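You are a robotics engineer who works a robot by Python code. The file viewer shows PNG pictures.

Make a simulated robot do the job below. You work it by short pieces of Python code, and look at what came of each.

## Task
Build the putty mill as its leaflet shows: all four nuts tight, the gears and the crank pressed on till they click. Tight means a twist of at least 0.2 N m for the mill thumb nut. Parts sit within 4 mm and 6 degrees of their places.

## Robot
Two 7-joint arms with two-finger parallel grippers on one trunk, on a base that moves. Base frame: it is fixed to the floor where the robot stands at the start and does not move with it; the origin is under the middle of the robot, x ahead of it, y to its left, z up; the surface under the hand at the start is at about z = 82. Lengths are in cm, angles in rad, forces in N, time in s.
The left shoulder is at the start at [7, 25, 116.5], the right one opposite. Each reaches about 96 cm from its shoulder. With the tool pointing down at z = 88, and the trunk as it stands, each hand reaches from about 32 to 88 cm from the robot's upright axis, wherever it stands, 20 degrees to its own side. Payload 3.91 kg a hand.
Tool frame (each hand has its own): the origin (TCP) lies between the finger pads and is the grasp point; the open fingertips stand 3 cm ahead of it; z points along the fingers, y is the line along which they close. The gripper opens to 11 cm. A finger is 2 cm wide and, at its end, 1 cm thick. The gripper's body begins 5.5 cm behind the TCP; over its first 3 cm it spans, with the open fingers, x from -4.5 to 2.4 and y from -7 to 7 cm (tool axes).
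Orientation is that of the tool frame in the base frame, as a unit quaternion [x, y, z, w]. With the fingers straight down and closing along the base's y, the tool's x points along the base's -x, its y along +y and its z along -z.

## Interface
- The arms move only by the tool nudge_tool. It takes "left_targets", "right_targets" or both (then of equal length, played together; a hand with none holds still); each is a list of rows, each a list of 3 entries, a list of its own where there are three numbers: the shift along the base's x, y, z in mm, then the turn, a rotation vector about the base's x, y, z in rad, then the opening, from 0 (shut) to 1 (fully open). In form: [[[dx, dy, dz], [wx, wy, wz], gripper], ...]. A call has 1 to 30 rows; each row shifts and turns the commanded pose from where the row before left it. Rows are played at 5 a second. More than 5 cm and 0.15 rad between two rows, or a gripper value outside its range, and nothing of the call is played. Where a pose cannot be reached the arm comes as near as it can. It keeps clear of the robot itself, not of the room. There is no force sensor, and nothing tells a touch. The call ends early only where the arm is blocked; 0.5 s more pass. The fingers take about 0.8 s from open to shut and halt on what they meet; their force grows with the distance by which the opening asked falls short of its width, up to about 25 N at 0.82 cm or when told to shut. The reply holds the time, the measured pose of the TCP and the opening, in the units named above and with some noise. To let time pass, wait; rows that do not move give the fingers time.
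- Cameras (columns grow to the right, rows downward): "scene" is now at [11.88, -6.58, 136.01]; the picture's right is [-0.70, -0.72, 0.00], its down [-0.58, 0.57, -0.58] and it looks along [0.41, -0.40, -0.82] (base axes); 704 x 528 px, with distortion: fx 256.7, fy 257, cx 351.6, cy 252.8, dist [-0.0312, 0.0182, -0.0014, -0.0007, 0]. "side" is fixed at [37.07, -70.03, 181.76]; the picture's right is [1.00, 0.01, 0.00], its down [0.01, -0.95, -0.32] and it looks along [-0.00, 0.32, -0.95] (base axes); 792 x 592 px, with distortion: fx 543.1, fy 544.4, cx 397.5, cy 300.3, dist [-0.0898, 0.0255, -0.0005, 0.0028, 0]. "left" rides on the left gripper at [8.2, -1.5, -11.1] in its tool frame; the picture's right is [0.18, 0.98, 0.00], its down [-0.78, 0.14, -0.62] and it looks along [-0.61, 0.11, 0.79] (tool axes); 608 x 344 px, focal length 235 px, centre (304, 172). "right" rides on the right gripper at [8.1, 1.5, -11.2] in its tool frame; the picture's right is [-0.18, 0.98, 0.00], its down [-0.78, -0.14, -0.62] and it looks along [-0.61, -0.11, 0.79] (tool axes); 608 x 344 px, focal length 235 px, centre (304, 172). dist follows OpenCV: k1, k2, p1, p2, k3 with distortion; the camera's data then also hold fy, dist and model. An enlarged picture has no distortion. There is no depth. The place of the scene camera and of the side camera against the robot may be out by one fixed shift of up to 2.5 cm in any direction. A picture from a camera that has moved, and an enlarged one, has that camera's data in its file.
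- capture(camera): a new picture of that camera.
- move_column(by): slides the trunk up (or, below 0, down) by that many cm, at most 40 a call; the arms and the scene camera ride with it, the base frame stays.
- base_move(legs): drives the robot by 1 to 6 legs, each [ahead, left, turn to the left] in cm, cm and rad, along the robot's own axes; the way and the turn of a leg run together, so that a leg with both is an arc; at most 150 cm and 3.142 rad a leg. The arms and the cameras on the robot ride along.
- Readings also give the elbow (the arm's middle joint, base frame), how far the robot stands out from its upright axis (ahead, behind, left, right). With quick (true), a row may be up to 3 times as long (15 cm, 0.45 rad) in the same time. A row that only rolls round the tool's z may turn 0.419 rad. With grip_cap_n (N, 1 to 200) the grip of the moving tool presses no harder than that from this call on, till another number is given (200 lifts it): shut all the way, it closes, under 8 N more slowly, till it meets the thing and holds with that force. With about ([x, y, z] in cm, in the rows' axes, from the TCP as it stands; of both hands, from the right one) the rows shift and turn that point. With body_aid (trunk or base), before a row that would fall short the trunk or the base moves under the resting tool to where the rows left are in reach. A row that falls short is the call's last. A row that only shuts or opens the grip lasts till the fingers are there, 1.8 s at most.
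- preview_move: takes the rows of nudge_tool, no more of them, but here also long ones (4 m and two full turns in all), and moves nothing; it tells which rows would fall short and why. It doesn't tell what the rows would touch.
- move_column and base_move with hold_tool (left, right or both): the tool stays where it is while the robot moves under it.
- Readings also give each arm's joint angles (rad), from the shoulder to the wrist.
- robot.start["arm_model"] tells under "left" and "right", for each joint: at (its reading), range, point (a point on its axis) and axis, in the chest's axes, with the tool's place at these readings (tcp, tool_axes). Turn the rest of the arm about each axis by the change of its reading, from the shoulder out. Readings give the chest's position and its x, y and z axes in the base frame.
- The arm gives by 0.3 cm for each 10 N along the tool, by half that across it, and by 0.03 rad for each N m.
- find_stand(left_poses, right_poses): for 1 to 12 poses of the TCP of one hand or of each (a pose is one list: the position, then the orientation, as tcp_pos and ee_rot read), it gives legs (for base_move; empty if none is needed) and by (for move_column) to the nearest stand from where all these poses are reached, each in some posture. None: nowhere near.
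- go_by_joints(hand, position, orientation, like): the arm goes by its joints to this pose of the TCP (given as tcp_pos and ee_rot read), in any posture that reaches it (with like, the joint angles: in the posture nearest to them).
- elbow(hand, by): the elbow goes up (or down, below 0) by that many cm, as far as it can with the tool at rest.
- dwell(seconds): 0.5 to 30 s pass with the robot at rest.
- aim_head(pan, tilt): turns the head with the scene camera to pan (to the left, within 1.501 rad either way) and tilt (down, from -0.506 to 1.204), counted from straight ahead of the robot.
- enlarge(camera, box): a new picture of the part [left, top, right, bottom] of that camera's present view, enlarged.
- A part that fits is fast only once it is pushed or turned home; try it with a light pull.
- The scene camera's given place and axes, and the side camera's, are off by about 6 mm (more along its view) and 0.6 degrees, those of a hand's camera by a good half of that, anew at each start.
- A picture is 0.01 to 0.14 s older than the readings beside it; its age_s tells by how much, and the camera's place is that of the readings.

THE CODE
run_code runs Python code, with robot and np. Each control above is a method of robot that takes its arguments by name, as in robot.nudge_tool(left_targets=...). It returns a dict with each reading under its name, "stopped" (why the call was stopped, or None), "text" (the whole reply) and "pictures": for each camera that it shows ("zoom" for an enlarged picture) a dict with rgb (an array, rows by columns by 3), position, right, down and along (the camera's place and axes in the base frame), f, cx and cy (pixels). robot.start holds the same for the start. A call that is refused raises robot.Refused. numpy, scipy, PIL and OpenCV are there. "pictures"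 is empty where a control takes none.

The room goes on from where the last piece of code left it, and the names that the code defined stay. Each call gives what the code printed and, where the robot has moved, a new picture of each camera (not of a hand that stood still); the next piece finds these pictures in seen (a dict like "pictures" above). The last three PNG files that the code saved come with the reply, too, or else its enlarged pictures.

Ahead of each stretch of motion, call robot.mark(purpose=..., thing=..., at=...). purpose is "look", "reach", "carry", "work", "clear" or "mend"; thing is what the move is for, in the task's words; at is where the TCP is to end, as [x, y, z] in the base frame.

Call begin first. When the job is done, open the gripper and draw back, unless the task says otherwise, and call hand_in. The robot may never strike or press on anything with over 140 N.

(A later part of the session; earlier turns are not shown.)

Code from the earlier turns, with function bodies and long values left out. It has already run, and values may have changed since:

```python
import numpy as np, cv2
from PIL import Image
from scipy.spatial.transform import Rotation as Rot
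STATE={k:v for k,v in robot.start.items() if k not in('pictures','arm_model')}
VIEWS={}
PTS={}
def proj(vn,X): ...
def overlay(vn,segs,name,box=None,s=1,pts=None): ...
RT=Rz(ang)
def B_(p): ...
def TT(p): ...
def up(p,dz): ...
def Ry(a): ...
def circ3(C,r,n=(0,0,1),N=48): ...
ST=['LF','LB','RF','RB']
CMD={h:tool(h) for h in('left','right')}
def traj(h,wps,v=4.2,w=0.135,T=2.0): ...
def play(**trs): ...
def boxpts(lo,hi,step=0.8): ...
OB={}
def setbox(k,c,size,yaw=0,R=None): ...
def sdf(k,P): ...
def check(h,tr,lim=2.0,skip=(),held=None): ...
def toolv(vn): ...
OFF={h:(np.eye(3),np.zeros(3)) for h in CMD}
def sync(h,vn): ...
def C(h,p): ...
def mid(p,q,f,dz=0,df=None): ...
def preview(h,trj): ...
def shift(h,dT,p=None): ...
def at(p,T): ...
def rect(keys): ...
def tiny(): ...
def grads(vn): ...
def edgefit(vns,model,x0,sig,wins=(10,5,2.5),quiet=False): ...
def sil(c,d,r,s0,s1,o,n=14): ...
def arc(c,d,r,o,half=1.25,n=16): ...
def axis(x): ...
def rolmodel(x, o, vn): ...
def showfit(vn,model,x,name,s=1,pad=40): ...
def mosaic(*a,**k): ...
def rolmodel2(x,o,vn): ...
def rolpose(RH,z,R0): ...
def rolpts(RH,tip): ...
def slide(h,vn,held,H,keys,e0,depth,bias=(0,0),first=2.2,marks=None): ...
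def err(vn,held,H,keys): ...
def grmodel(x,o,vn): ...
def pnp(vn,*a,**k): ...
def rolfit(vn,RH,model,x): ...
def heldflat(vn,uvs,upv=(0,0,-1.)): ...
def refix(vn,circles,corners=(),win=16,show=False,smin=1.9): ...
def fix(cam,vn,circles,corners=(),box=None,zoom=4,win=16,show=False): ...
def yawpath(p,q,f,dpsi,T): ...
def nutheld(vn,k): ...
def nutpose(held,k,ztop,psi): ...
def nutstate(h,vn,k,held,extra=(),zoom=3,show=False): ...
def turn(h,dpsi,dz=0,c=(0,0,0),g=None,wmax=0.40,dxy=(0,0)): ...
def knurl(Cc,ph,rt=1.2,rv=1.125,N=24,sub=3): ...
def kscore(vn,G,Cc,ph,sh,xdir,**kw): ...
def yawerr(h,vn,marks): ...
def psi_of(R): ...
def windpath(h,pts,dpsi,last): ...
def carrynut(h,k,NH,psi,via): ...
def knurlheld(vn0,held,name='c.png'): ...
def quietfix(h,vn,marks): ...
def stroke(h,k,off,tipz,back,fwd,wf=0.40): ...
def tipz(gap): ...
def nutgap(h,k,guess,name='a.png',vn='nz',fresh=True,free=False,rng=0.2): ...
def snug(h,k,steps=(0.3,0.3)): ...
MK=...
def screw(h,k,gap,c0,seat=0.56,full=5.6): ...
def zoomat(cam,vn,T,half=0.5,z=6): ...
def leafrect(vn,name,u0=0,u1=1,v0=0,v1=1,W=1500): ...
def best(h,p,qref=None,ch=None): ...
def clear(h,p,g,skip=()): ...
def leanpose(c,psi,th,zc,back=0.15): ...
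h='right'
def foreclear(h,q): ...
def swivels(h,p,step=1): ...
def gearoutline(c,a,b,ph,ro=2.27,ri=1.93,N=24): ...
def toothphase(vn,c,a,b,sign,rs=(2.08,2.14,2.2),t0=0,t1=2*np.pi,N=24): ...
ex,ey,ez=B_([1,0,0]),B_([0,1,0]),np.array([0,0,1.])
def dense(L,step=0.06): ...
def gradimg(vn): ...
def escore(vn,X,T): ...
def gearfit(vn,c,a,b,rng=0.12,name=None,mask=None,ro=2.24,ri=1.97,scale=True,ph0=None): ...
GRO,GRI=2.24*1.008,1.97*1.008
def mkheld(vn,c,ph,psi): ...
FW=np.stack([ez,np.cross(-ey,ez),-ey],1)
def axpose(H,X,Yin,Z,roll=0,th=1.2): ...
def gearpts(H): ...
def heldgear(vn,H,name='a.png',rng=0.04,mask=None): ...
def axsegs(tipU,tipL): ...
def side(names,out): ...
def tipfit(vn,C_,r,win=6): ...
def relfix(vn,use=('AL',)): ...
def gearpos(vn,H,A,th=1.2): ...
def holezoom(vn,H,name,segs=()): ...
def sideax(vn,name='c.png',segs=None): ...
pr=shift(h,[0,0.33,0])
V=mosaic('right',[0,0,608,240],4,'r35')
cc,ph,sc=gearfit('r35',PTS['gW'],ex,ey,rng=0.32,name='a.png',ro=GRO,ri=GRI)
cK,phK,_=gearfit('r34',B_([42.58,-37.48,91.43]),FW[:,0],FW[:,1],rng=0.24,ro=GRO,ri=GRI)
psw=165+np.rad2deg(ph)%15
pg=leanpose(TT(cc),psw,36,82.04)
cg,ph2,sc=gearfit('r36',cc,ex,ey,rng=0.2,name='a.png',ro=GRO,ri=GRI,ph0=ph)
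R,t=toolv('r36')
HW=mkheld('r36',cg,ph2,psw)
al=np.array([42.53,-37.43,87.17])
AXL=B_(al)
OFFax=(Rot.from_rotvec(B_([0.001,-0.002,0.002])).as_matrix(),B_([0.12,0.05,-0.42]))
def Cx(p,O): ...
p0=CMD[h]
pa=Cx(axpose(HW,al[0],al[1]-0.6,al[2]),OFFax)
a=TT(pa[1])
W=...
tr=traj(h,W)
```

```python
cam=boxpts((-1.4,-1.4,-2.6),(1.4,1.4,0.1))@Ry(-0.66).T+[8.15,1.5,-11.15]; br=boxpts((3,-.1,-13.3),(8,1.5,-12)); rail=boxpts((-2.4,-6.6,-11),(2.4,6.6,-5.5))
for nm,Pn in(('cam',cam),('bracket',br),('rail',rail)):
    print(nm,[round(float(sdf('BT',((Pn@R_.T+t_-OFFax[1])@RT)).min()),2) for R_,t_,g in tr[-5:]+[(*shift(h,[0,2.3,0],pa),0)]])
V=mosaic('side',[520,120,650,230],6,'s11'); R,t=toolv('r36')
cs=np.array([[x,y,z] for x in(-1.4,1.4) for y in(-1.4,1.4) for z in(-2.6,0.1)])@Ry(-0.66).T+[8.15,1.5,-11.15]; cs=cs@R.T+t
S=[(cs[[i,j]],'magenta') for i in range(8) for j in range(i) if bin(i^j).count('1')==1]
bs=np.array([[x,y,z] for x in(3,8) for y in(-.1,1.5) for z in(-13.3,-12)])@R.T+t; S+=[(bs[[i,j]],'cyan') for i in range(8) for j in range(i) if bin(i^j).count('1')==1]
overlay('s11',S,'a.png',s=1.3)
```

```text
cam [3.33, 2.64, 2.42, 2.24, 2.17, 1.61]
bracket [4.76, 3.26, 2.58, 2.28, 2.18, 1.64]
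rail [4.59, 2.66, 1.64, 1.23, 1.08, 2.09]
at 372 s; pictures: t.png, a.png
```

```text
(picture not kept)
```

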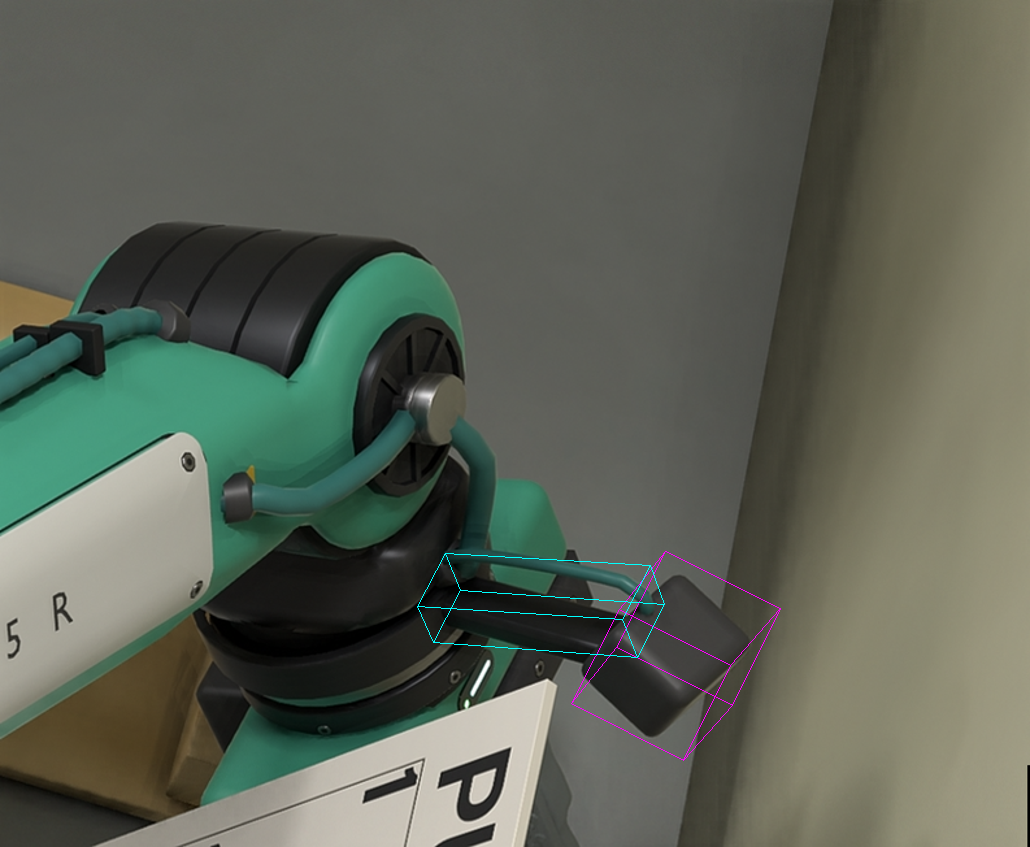

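```python
robot.mark(purpose='carry',thing='white gear',at=[float(x) for x in axpose(HW,al[0],al[1]-0.3,al[2])[1]])
play(right=tr)
relfix('r37',use=()); H3=heldgear('r37',HW); e=gearpos('r37',H3,AXL)
V=VIEWS['r37']; Image.fromarray(V['rgb']).resize((V['rgb'].shape[1]*3//4,V['rgb'].shape[0]*3//4),Image.LANCZOS).save('c.png')
holezoom('r37',H3,'b.png',[(circ3(AXL,0.285,ey),'magenta')]); Image.open('a.png').save('d.png')
```

```text
t 377.5 right tcpT [ 42.46 -41.55  88.55] err mm [-1.7  -2.73  6.86] mrad [-0.3  1.6  3.1] w 4.06 q [ 0.62  1.35 -1.22  1.9   2.31 -0.74 -1.63] chest z 126.11
r37 pnp 1 pts, median err 0.07 [] [ 0.5 -0.9 -1.8] [-1.1  2.4 -1.7]
    ['L17']
r37 pnp 1 pts, median err 0.07 [] [ 0.5 -0.9 -1.8] [-1.1  2.4 -1.7]
r37 gear d mm [0.14 0.03] phase -165.3 scale 0.999 score 2.53
inner face centre - tip mm [-0.13 -8.02  1.61] Y -38.23 axis tilt mrad [-1.2  2.5] true-cmd mm [-1.32 -2.49  5.74]
at 377 s; pictures: scene, right, side, c.png, b.png, d.png
```

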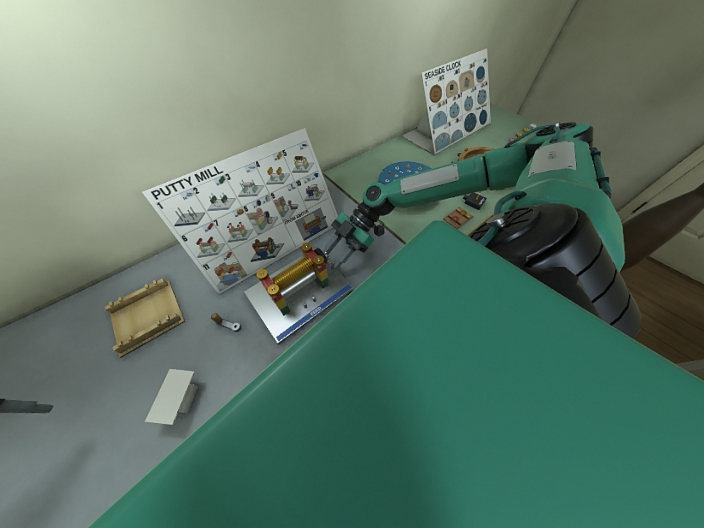

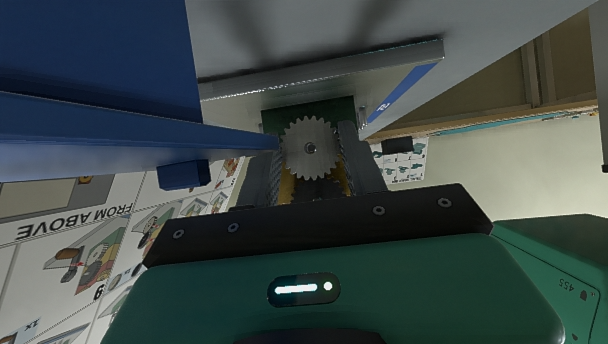

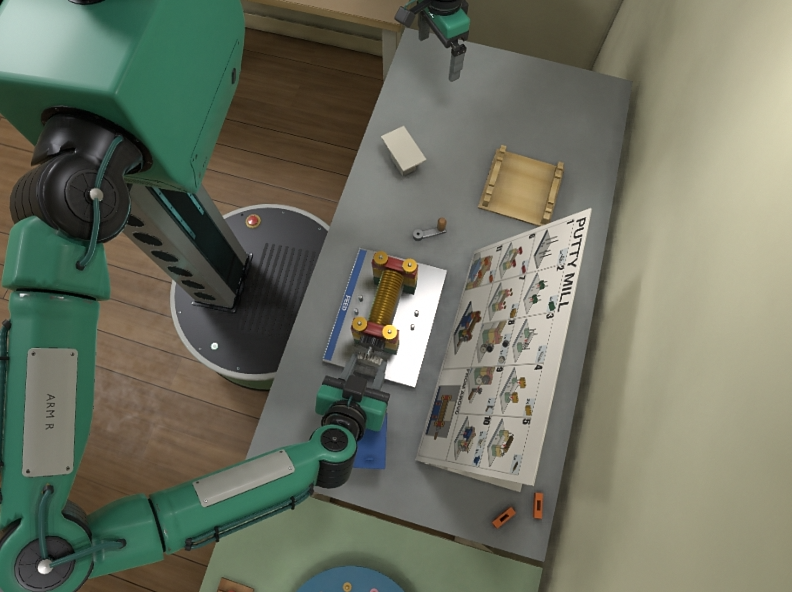

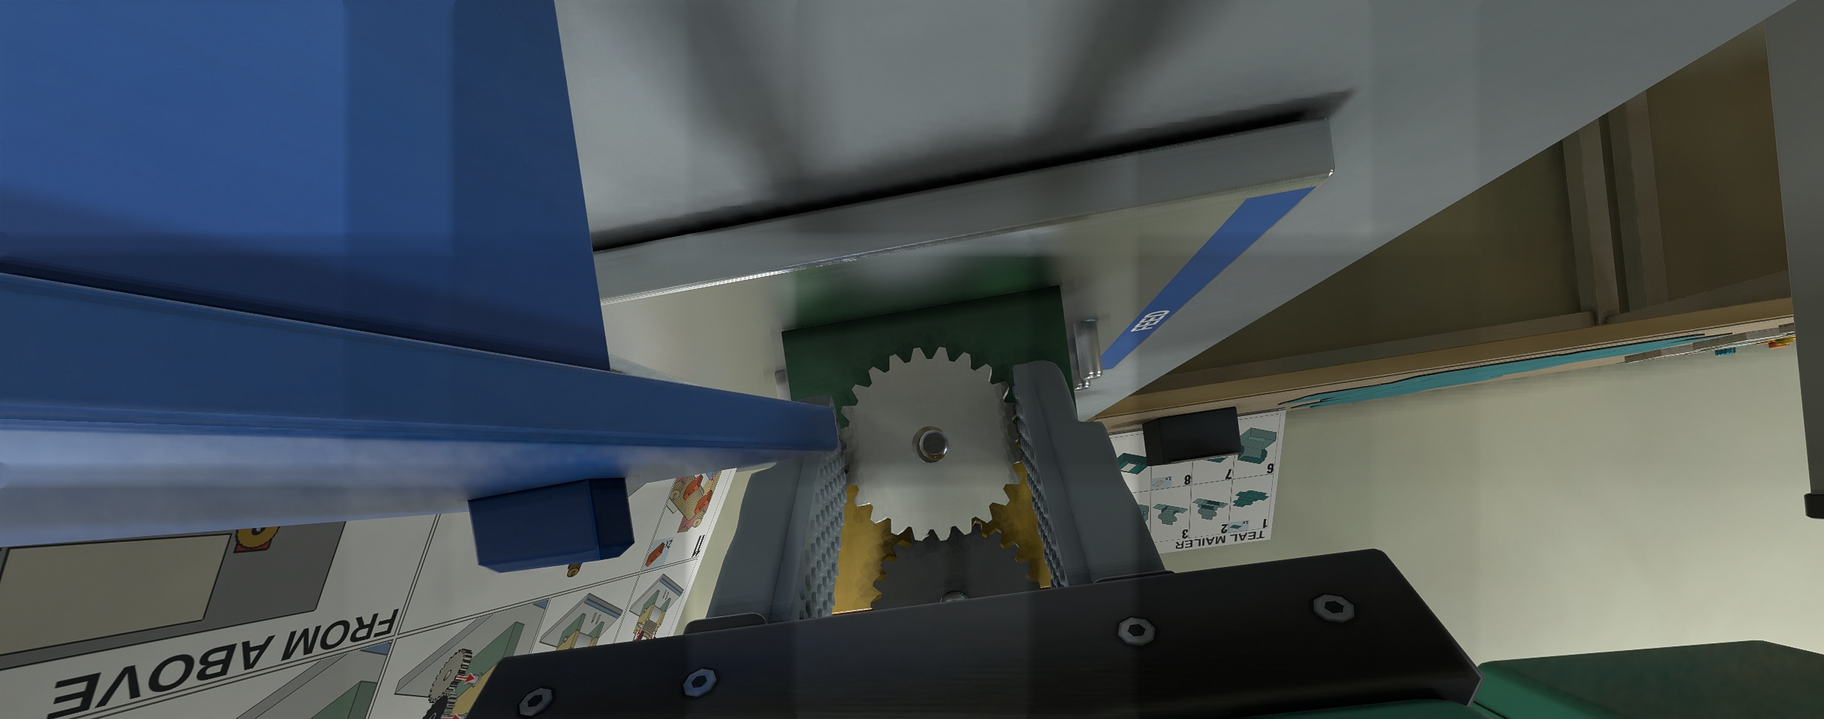

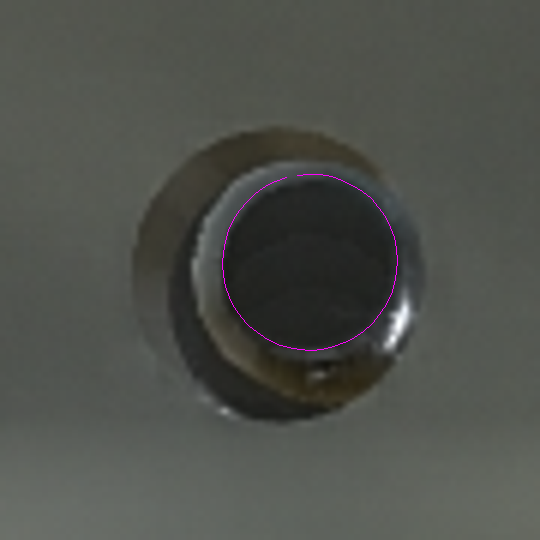

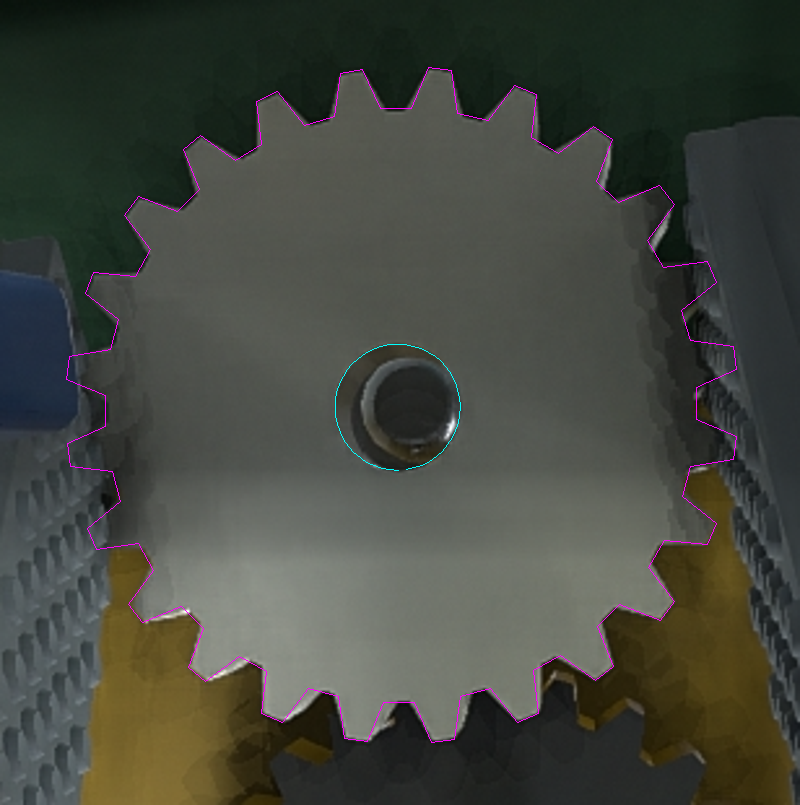

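```python
HW=H3
P,F=tipfit('r37',AXL,0.28,2); print('tip',np.round(TT(P-AXL)*10,2),F['r'])
cK,phK,_=gearfit('r37',B_([42.58,-37.45,91.43]),FW[:,0],FW[:,1],rng=0.08,ro=GRO,ri=GRI,mask=lambda X:(X[:,2]<90.6)&(X[:,2]>89.62),scale=False); print('black',np.round(TT(cK),2),np.rad2deg(phK)%15)
play(right=traj(h,[(shift(h,[0.0,0.25,-0.15]),0,0.25),(shift(h,[0.0,0.6,-0.15]),0,0.25)],T=1.5))
relfix('r38',use=()); H3=heldgear('r38',HW); P,F=tipfit('r38',AXL,0.28,5); print('tip',np.round(TT(P-AXL)*10,2),F['r']); e=gearpos('r38',H3,P)
holezoom('r38',H3,'b.png',[(circ3(P,0.28,ey),'magenta')])
```

```text
tip [-0.03 -0.    0.26] 0.2986107081990227
r37 gear d mm [-0.1   0.28] phase 8.6 scale 1.000 score 1.44
black [ 42.55 -37.45  91.42] 8.640526114234722
t 379.4 right tcpT [ 42.47 -40.65  88.36] err mm [-1.61  0.19  6.46] mrad [-0.3  1.6  3.1] w 4.06 q [ 0.62  1.33 -1.23  1.9   2.29 -0.73 -1.61] chest z 126.11
r38 pnp 3 pts, median err 0.13 [] [ 0.1 -1.7 -1.6] [0.8 1.6 0.2]
    ['L01', 'L05', 'L17']
r38 pnp 3 pts, median err 0.13 [] [ 0.1 -1.7 -1.6] [0.8 1.6 0.2]
r38 gear d mm [0.01 0.01] phase -165.2 scale 1.000 score 2.61
tip [-0.02 -0.   -0.49] 0.3142227399782907
inner face centre - tip mm [ 0.28 -1.14 -0.22] Y -37.54 axis tilt mrad [0.6 0.1] true-cmd mm [-0.86 -1.64  4.84]
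at 379 s; pictures: scene, right, side, t.png, a.png, b.png
```

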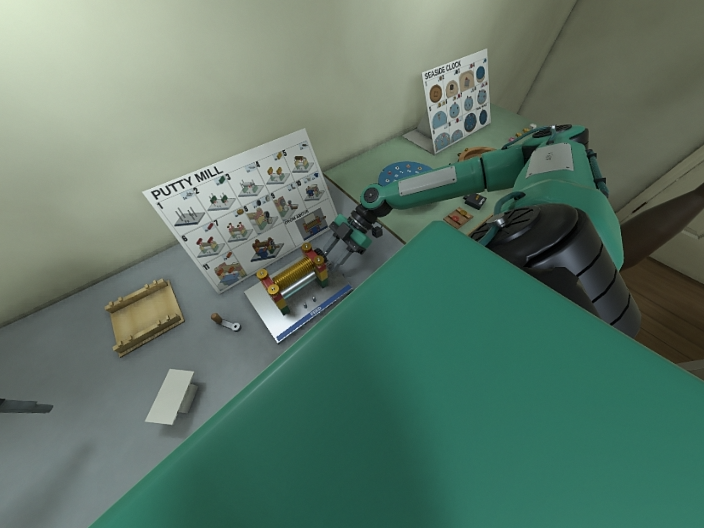

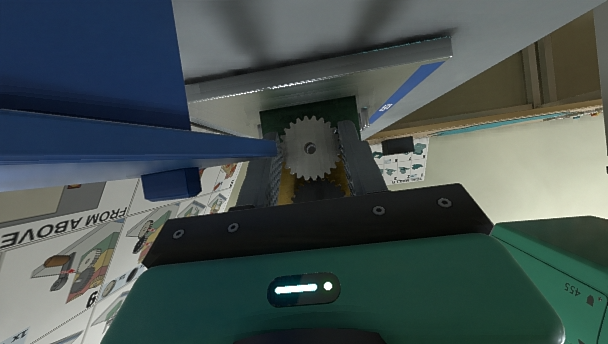

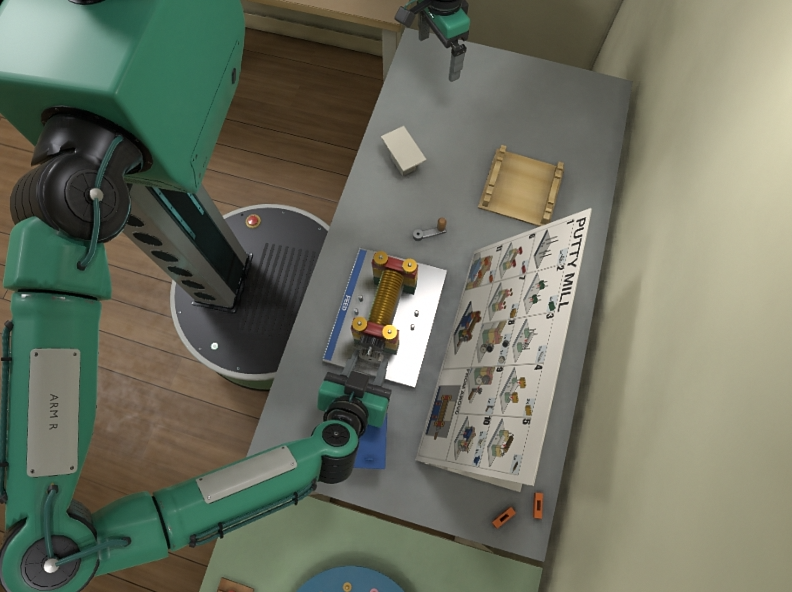

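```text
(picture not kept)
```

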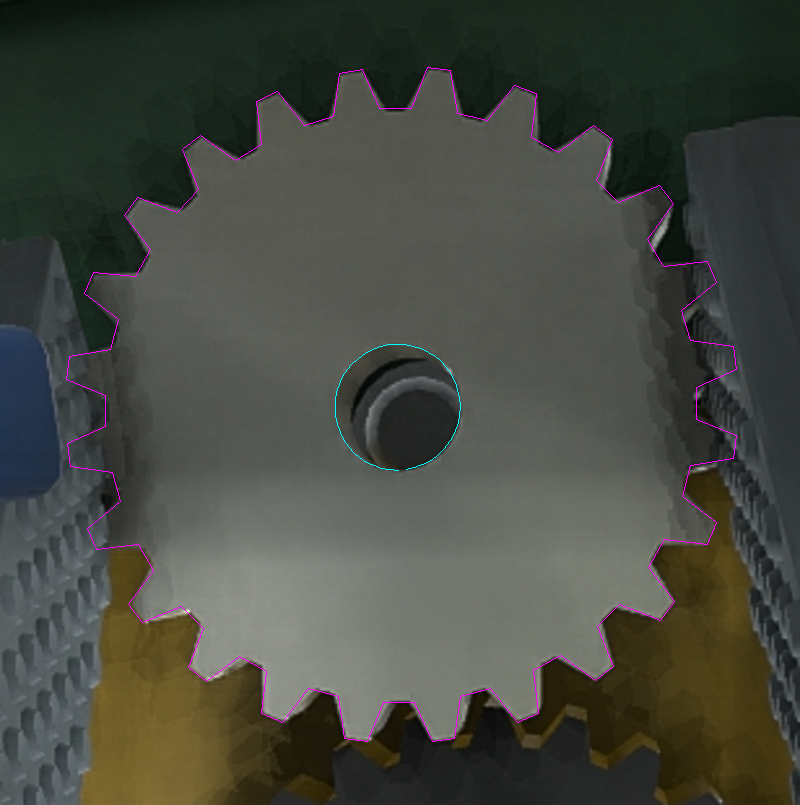

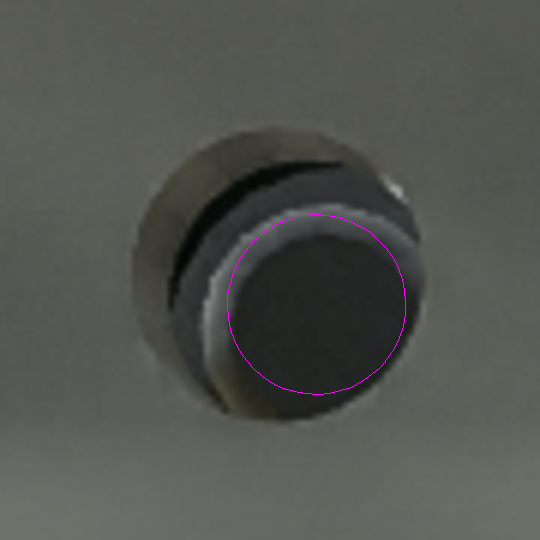

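```python
HW=H3; AXL=B_([42.53,-37.43,87.195])
robot.mark(purpose='work',thing='white gear',at=[float(x) for x in axpose(HW,al[0],-36.0,87.19)[1]])
cor=np.array([-0.03,0,0.085])
play(right=traj(h,[(shift(h,cor+[0,0.02,0]),0,0.1),(shift(h,cor+[0,0.65,0]),0,0.22)],T=1.5))
relfix('r39',use=()); H3=heldgear('r39',HW); e=gearpos('r39',H3,AXL)
holezoom('r39',H3,'b.png',[(circ3(AXL,0.29,ey),'magenta')])
```

```text
t 380.7 right tcpT [ 42.51 -39.99  88.42] err mm [-0.91  0.32  6.21] mrad [ 5.8 -0.8 -0.3] w 4.06 q [ 0.62  1.32 -1.23  1.91  2.28 -0.72 -1.6 ] chest z 126.11
r39 pnp 3 pts, median err 0.11 [] [-0.1 -2.4 -1.1] [-0.   1.5  0.5]
    ['L01', 'L05', 'L17']
r39 pnp 3 pts, median err 0.11 [] [-0.1 -2.4 -1.1] [-0.   1.5  0.5]
r39 gear d mm [ 0.   -0.01] phase -165.2 scale 1.000 score 2.72
inner face centre - tip mm [0.03 5.98 0.69] Y -36.83 axis tilt mrad [-0.5 -5.3] true-cmd mm [-0.85 -1.08  5.45]
at 381 s; pictures: scene, right, side, t.png, a.png, b.png
```

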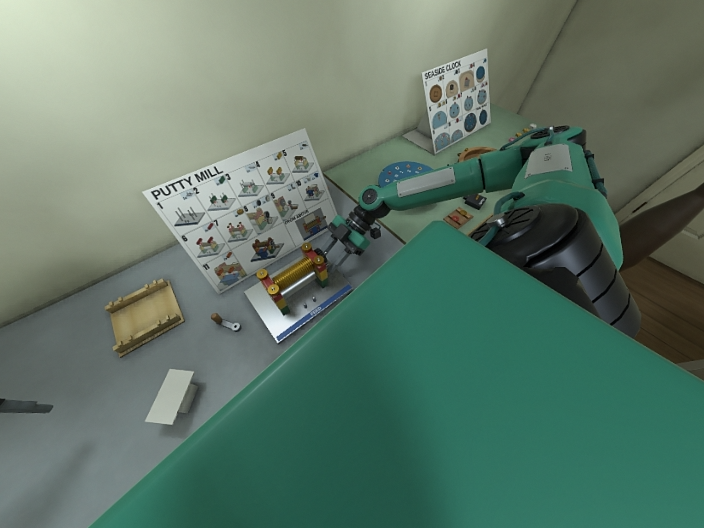

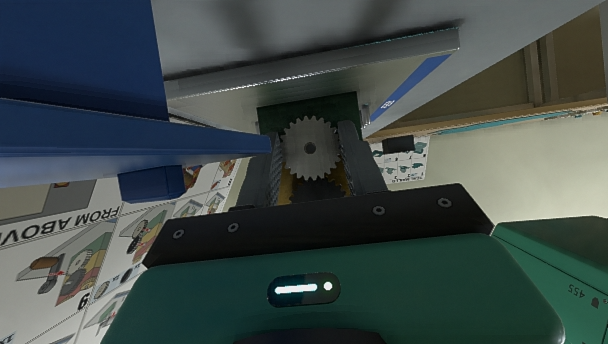

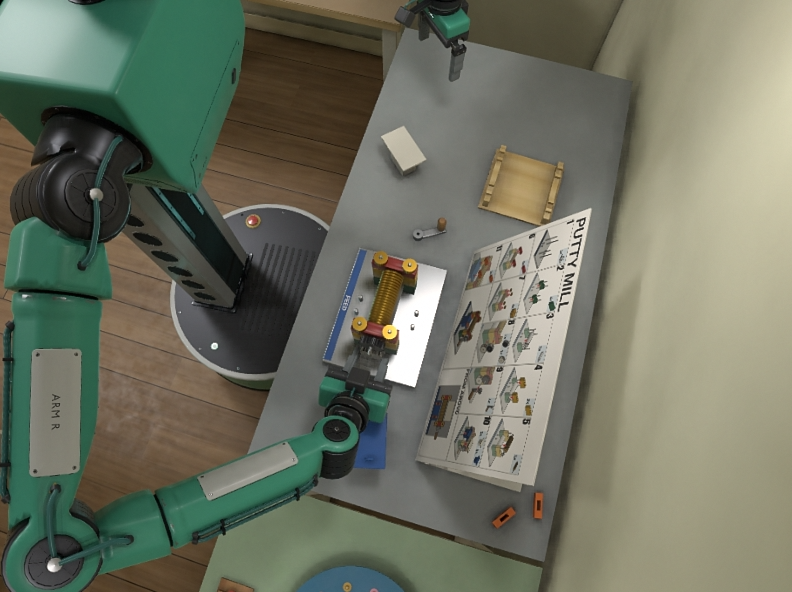

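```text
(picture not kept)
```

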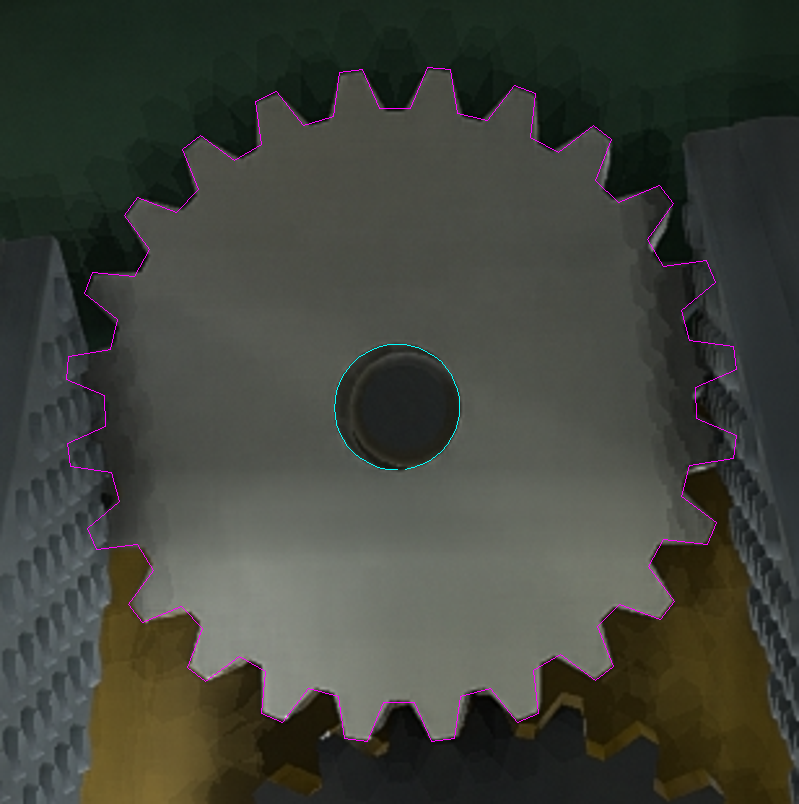

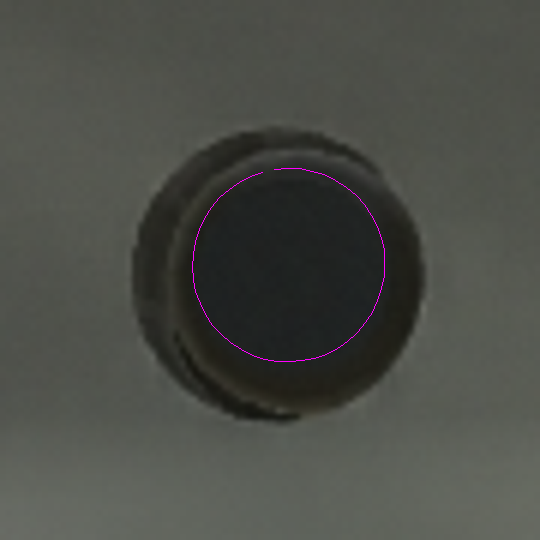

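```python
play(right=traj(h,[(shift(h,[0,0.6,-0.02]),0,0.3),(shift(h,[0,1.3,-0.03]),0,0.22)],T=1.5))
relfix('r40',use=()); H3=heldgear('r40',HW); e=gearpos('r40',H3,AXL)
sideax('s12'); holezoom('r40',H3,'b.png'); Image.open('a.png').save('d.png'); Image.open('c0.png').save('e.png')
```

```text
t 382.2 right tcpT [ 42.6  -39.24  88.3 ] err mm [-0.02 -5.19  5.31] mrad [ 2.  -1.3 -0.2] w 4.06 q [ 0.63  1.31 -1.23  1.92  2.25 -0.7  -1.56] chest z 126.12
r40 pnp 1 pts, median err 0.09 [] [ 0.7 -0.7 -1.2] [-1.6  1.9 -2.2]
    ['L09']
r40 pnp 1 pts, median err 0.09 [] [ 0.7 -0.7 -1.2] [-1.6  1.9 -2.2]
r40 gear d mm [-0.02  0.  ] phase -165.1 scale 1.000 score 2.61
inner face centre - tip mm [ 0.38 14.76  0.04] Y -35.95 axis tilt mrad [-4.5  0.1] true-cmd mm [-0.66 -5.23  5.31]
s12 pnp 17 pts, median err 0.23 [] [ 0.6 -0.3  0.2] [0.2 0.7 0.2]
    ['L04', 'L08', 'L12', 'L13', 'L16', 'L17', 'FEED', 'PF1', 'PF2', 'PB1', 'PB2', 'LF', 'LB', 'RF', 'RB', 'Sb', 'Sd']
at 382 s; pictures: scene, right, side, b.png, d.png, e.png
```

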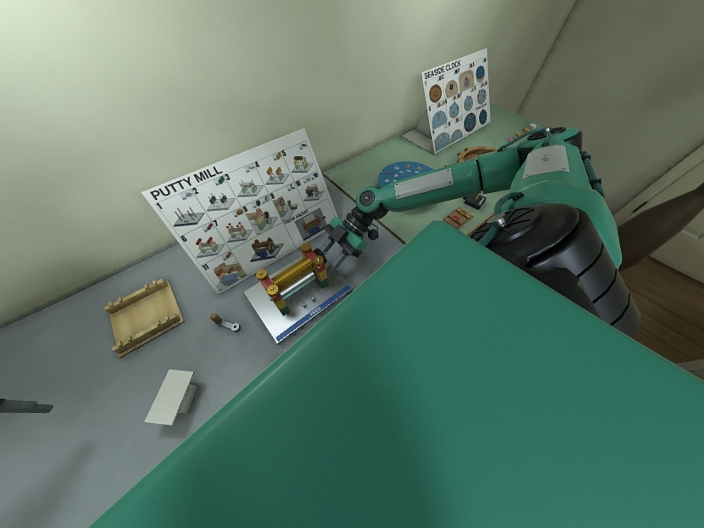

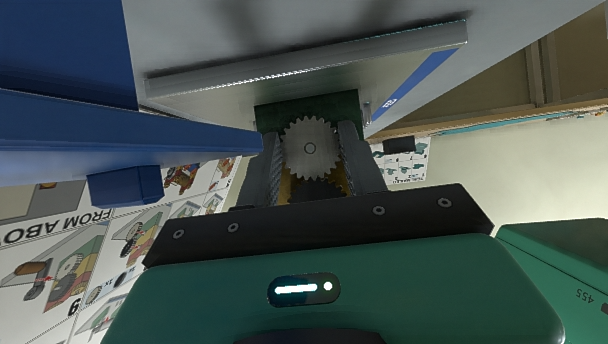

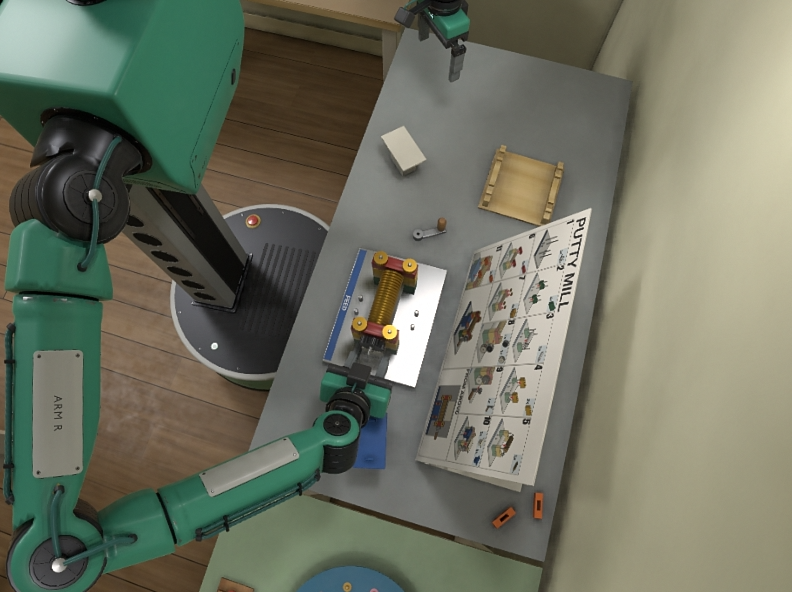

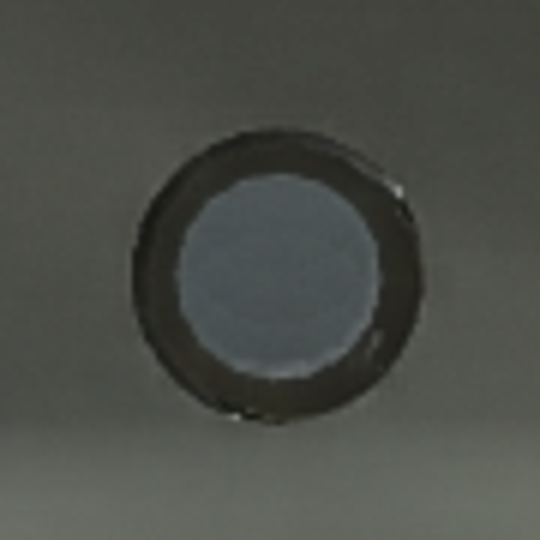

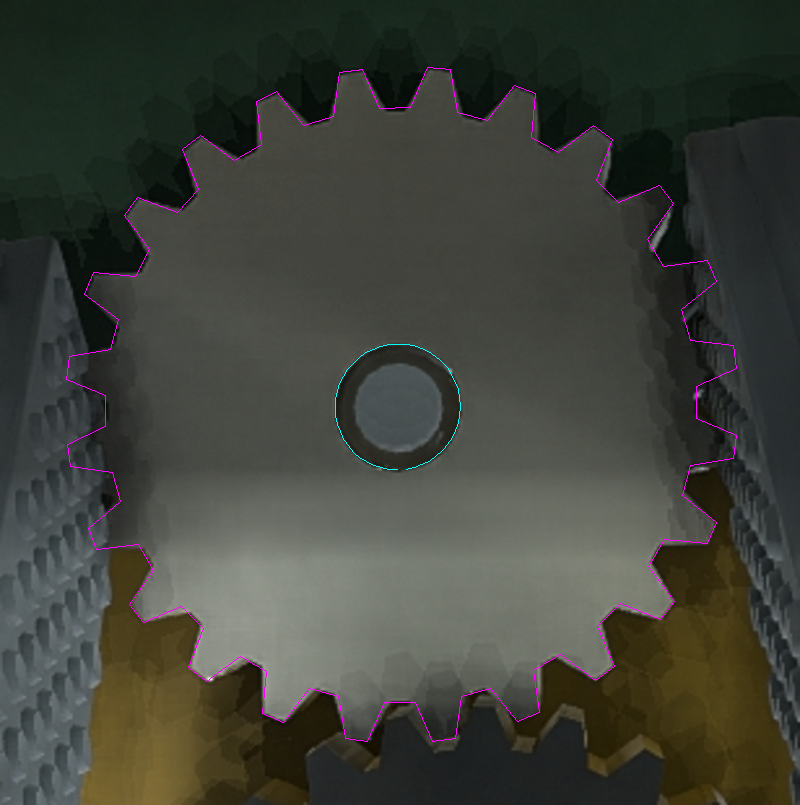

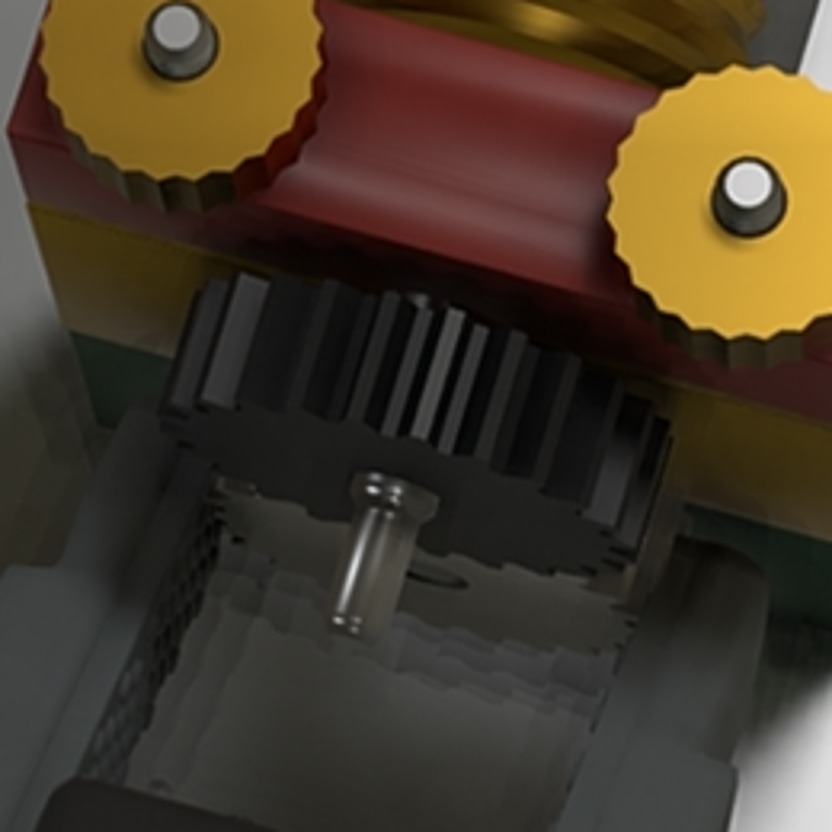

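```python
play(right=traj(h,[(shift(h,[0,-1.12,0]),0,0.3)],T=1.5))
relfix('r41',use=()); H3=heldgear('r41',HW); e=gearpos('r41',H3,AXL)
sideax('s13'); holezoom('r41',H3,'b.png'); Image.open('a.png').save('d.png'); Image.open('c0.png').save('e.png')
```

```text
t 383.4 right tcpT [ 42.52 -39.61  88.44] err mm [-0.78  2.28  6.71] mrad [ 4.3 -4.1 -3.4] w 4.06 q [ 0.61  1.32 -1.22  1.92  2.27 -0.71 -1.58] chest z 126.03
r41 no marks
r41 pnp 2 pts, median err 0.34 [] [-0.  -0.1 -1.5] [ 4.2 -0.5 -0. ]
    ['PF2', 'Sd']
r41 pnp 2 pts, median err 0.34 [] [-0.  -0.1 -1.5] [ 4.2 -0.5 -0. ]
r41 gear d mm [ 0.02 -0.  ] phase -165.2 scale 1.000 score 2.74
inner face centre - tip mm [-2.17 12.18  0.68] Y -36.21 axis tilt mrad [-1.5 -9.7] true-cmd mm [-3.14  3.27  5.58]
s13 pnp 17 pts, median err 0.23 [] [ 0.6 -0.3  0.2] [0.2 0.6 0.2]
    ['L04', 'L08', 'L12', 'L13', 'L16', 'L17', 'FEED', 'PF1', 'PF2', 'PB1', 'PB2', 'LF', 'LB', 'RF', 'RB', 'Sb', 'Sd']
at 383 s; pictures: scene, side, b.png, d.png, e.png
```

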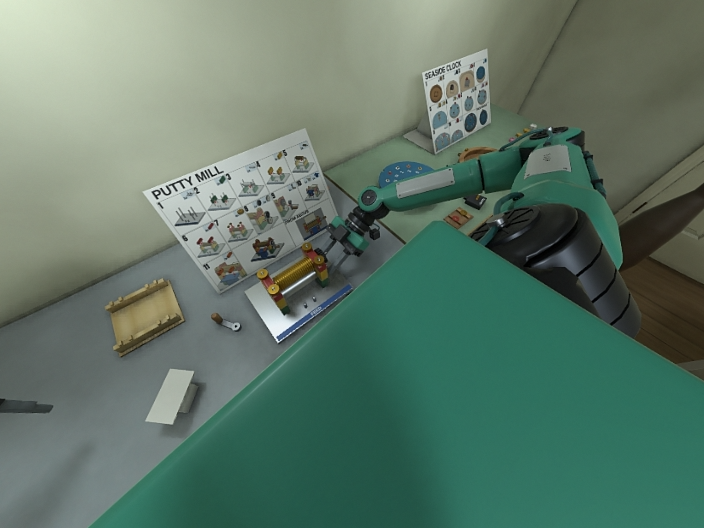

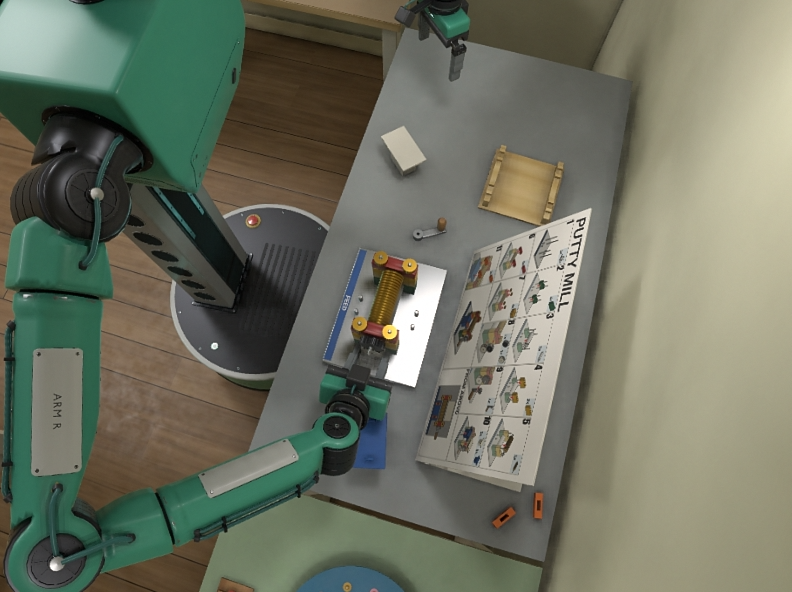

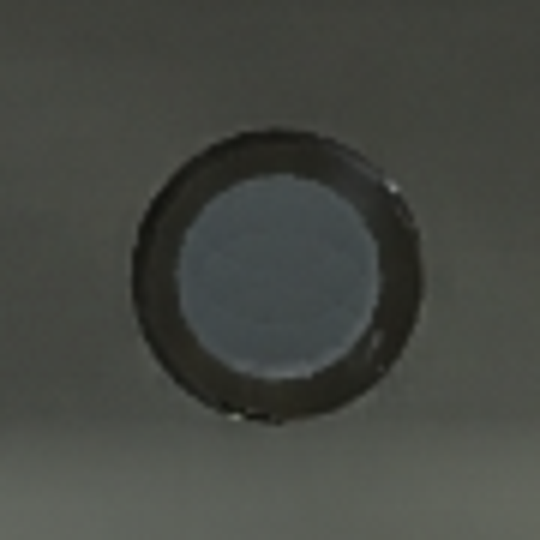

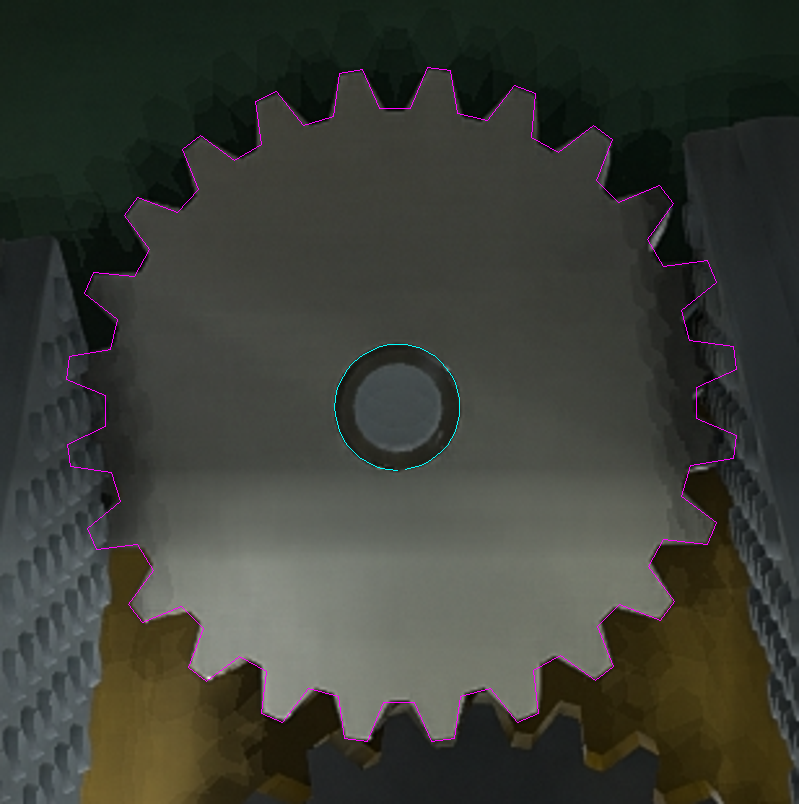

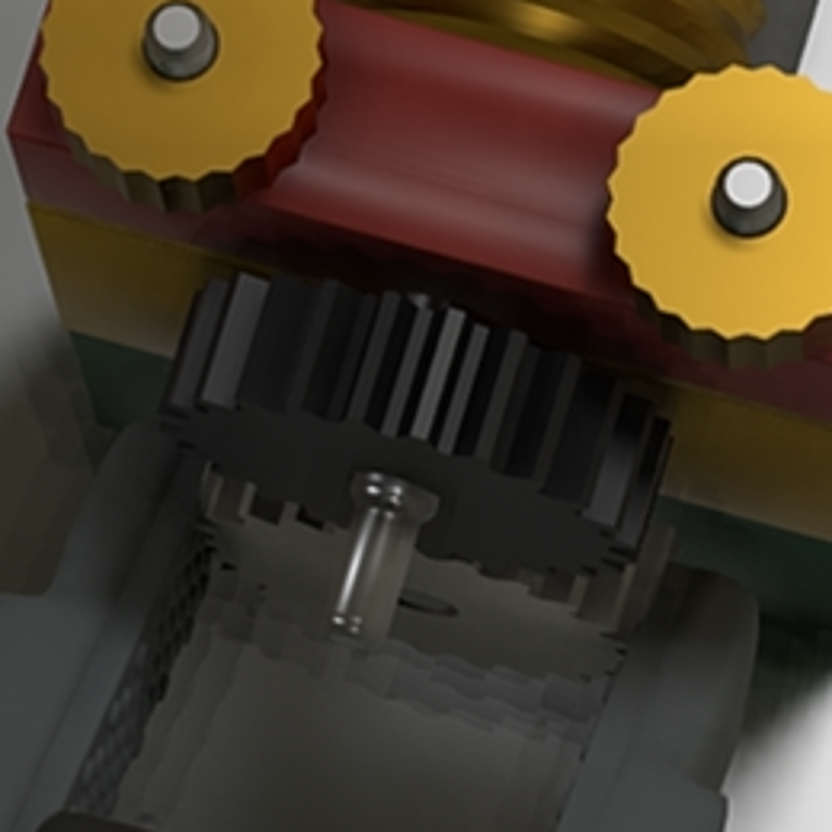

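```python
setbox('gearW',[42.55,-36.6,87.19],[4.5,1.3,4.5])
fix('side','s14',MK+ST+['crank'],['Sb','Sd'],box=[330,190,480,350],zoom=6,win=4)
ck=TT(PTS['crank']); kn=TT(PTS['knob']); dk=kn-ck; azk=np.rad2deg(np.arctan2(dk[1],dk[0])); print(ck,kn,azk,np.linalg.norm(dk[:2]))
def cranksegs(c,a,n,w=0.62,t=0.5,L=5.5,lk=4.75,H=1.26):
    b=np.cross(n,a); S=[]
    for z in(0,-H): Lc=circ3(c+n*z,1.0,n); S.append((np.vstack([Lc,Lc[:1]]),'magenta'))
    for z in(-H,-H+t): S.append((np.array([c+n*z+a*x+b*y for x,y in((0.8,w),(L,w),(L,-w),(0.8,-w))]),'cyan'))
    for z,r in((3.22,0.5),(-H+t,0.7)): Lc=circ3(c+a*lk+n*z,r,n); S.append((np.vstack([Lc,Lc[:1]]),'yellow'))
    return S
ak=B_([np.cos(np.deg2rad(azk)),np.sin(np.deg2rad(azk)),0])
for vn,nm in(('s14','a.png'),('h0','b.png')):
    U=proj(vn,B_([46,-9.5,83.5])); m=abs(proj(vn,B_([50.5,-9.5,83.5]))-U).max(); overlay(vn,cranksegs(PTS['crank'],ak,ez),nm,box=(U[0]-m*1.3,U[1]-m*1.3,U[0]+m*1.3,U[1]+m*1.3),s=300/m)
side(['a.png','b.png'],'c.png'); tiny()
for ps in(192,198,204):
    p=leanpose(ck,ps,30,82.03); print(ps,clear(h,p,0.33,['table','crank']),clear(h,up(p,3),0.33,['table','crank']))
```

```text
s14 pnp 13 pts, median err 0.31 [] [ 0.5 -0.1  0.6] [-0.2  0.6  0.1]
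    ['L04', 'L08', 'FEED', 'PF1', 'PF2', 'PB1', 'PB2', 'LF', 'LB', 'RF', 'RB', 'crank', 'Sd']
[ 43.875 -10.812  83.086] [47.896 -8.28  86.307] 32.20344314120827 4.751357452150841
192 {} {}
198 {('body', 'R1'): 1.94, ('body', 'nLF'): 1.77} {('body', 'nLF'): 1.89}
204 {('body', 'Y1'): 1.69, ('body', 'R1'): 1.29, ('body', 'nLF'): 1.06} {('body', 'R1'): 1.91, ('body', 'nLF'): 1.41}
at 383 s; pictures: b.png, c.png, t.png
```

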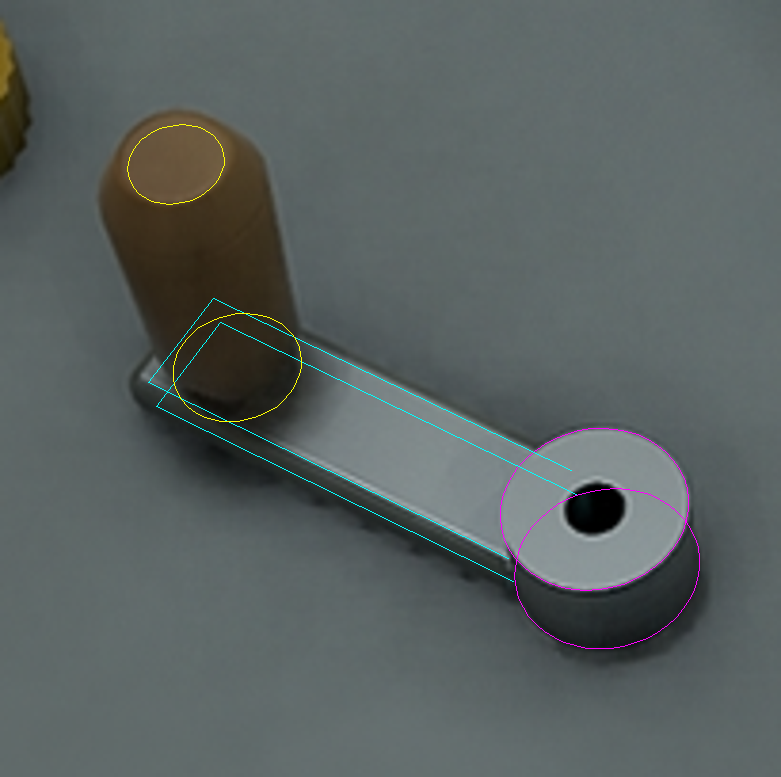

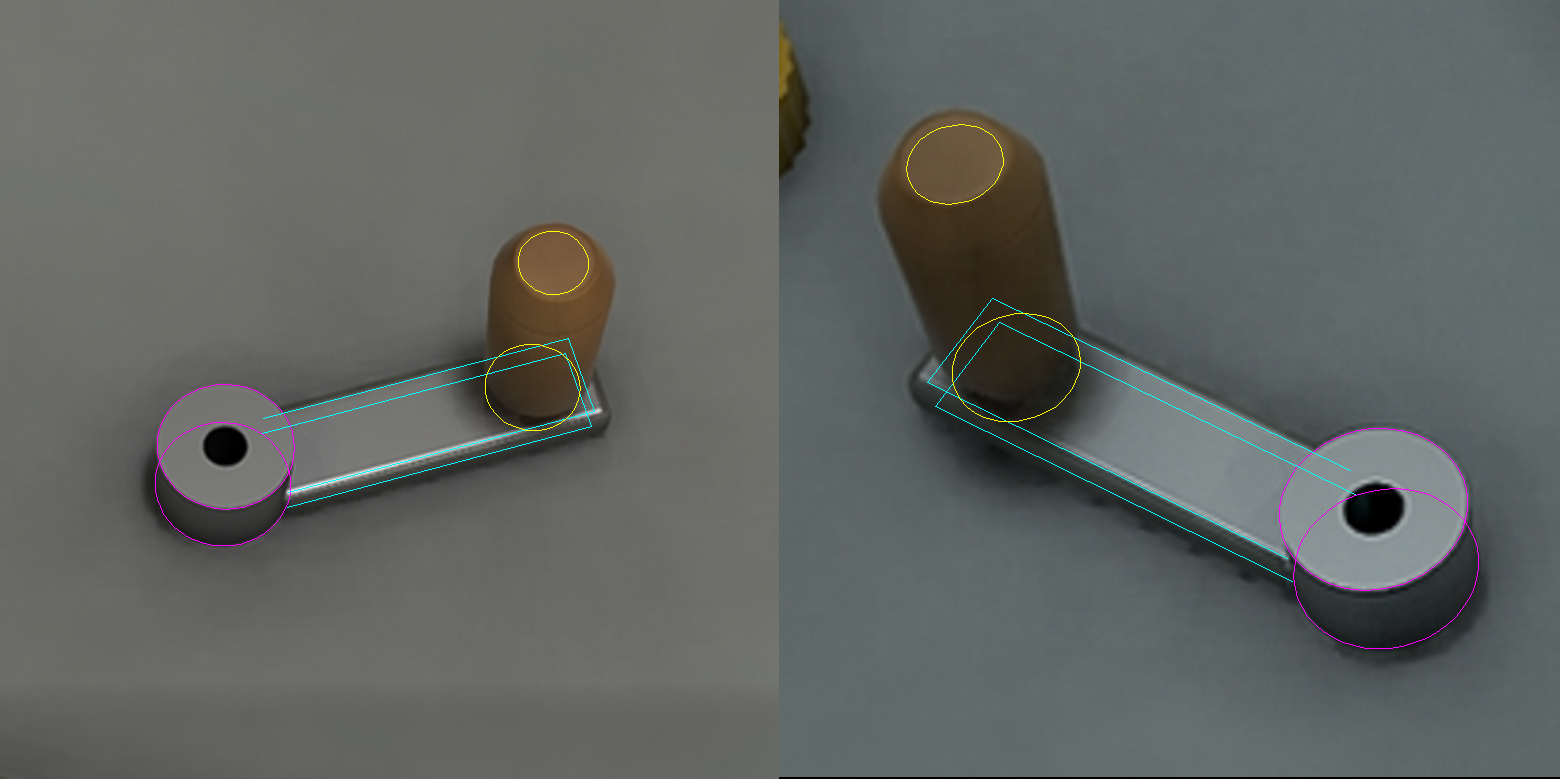

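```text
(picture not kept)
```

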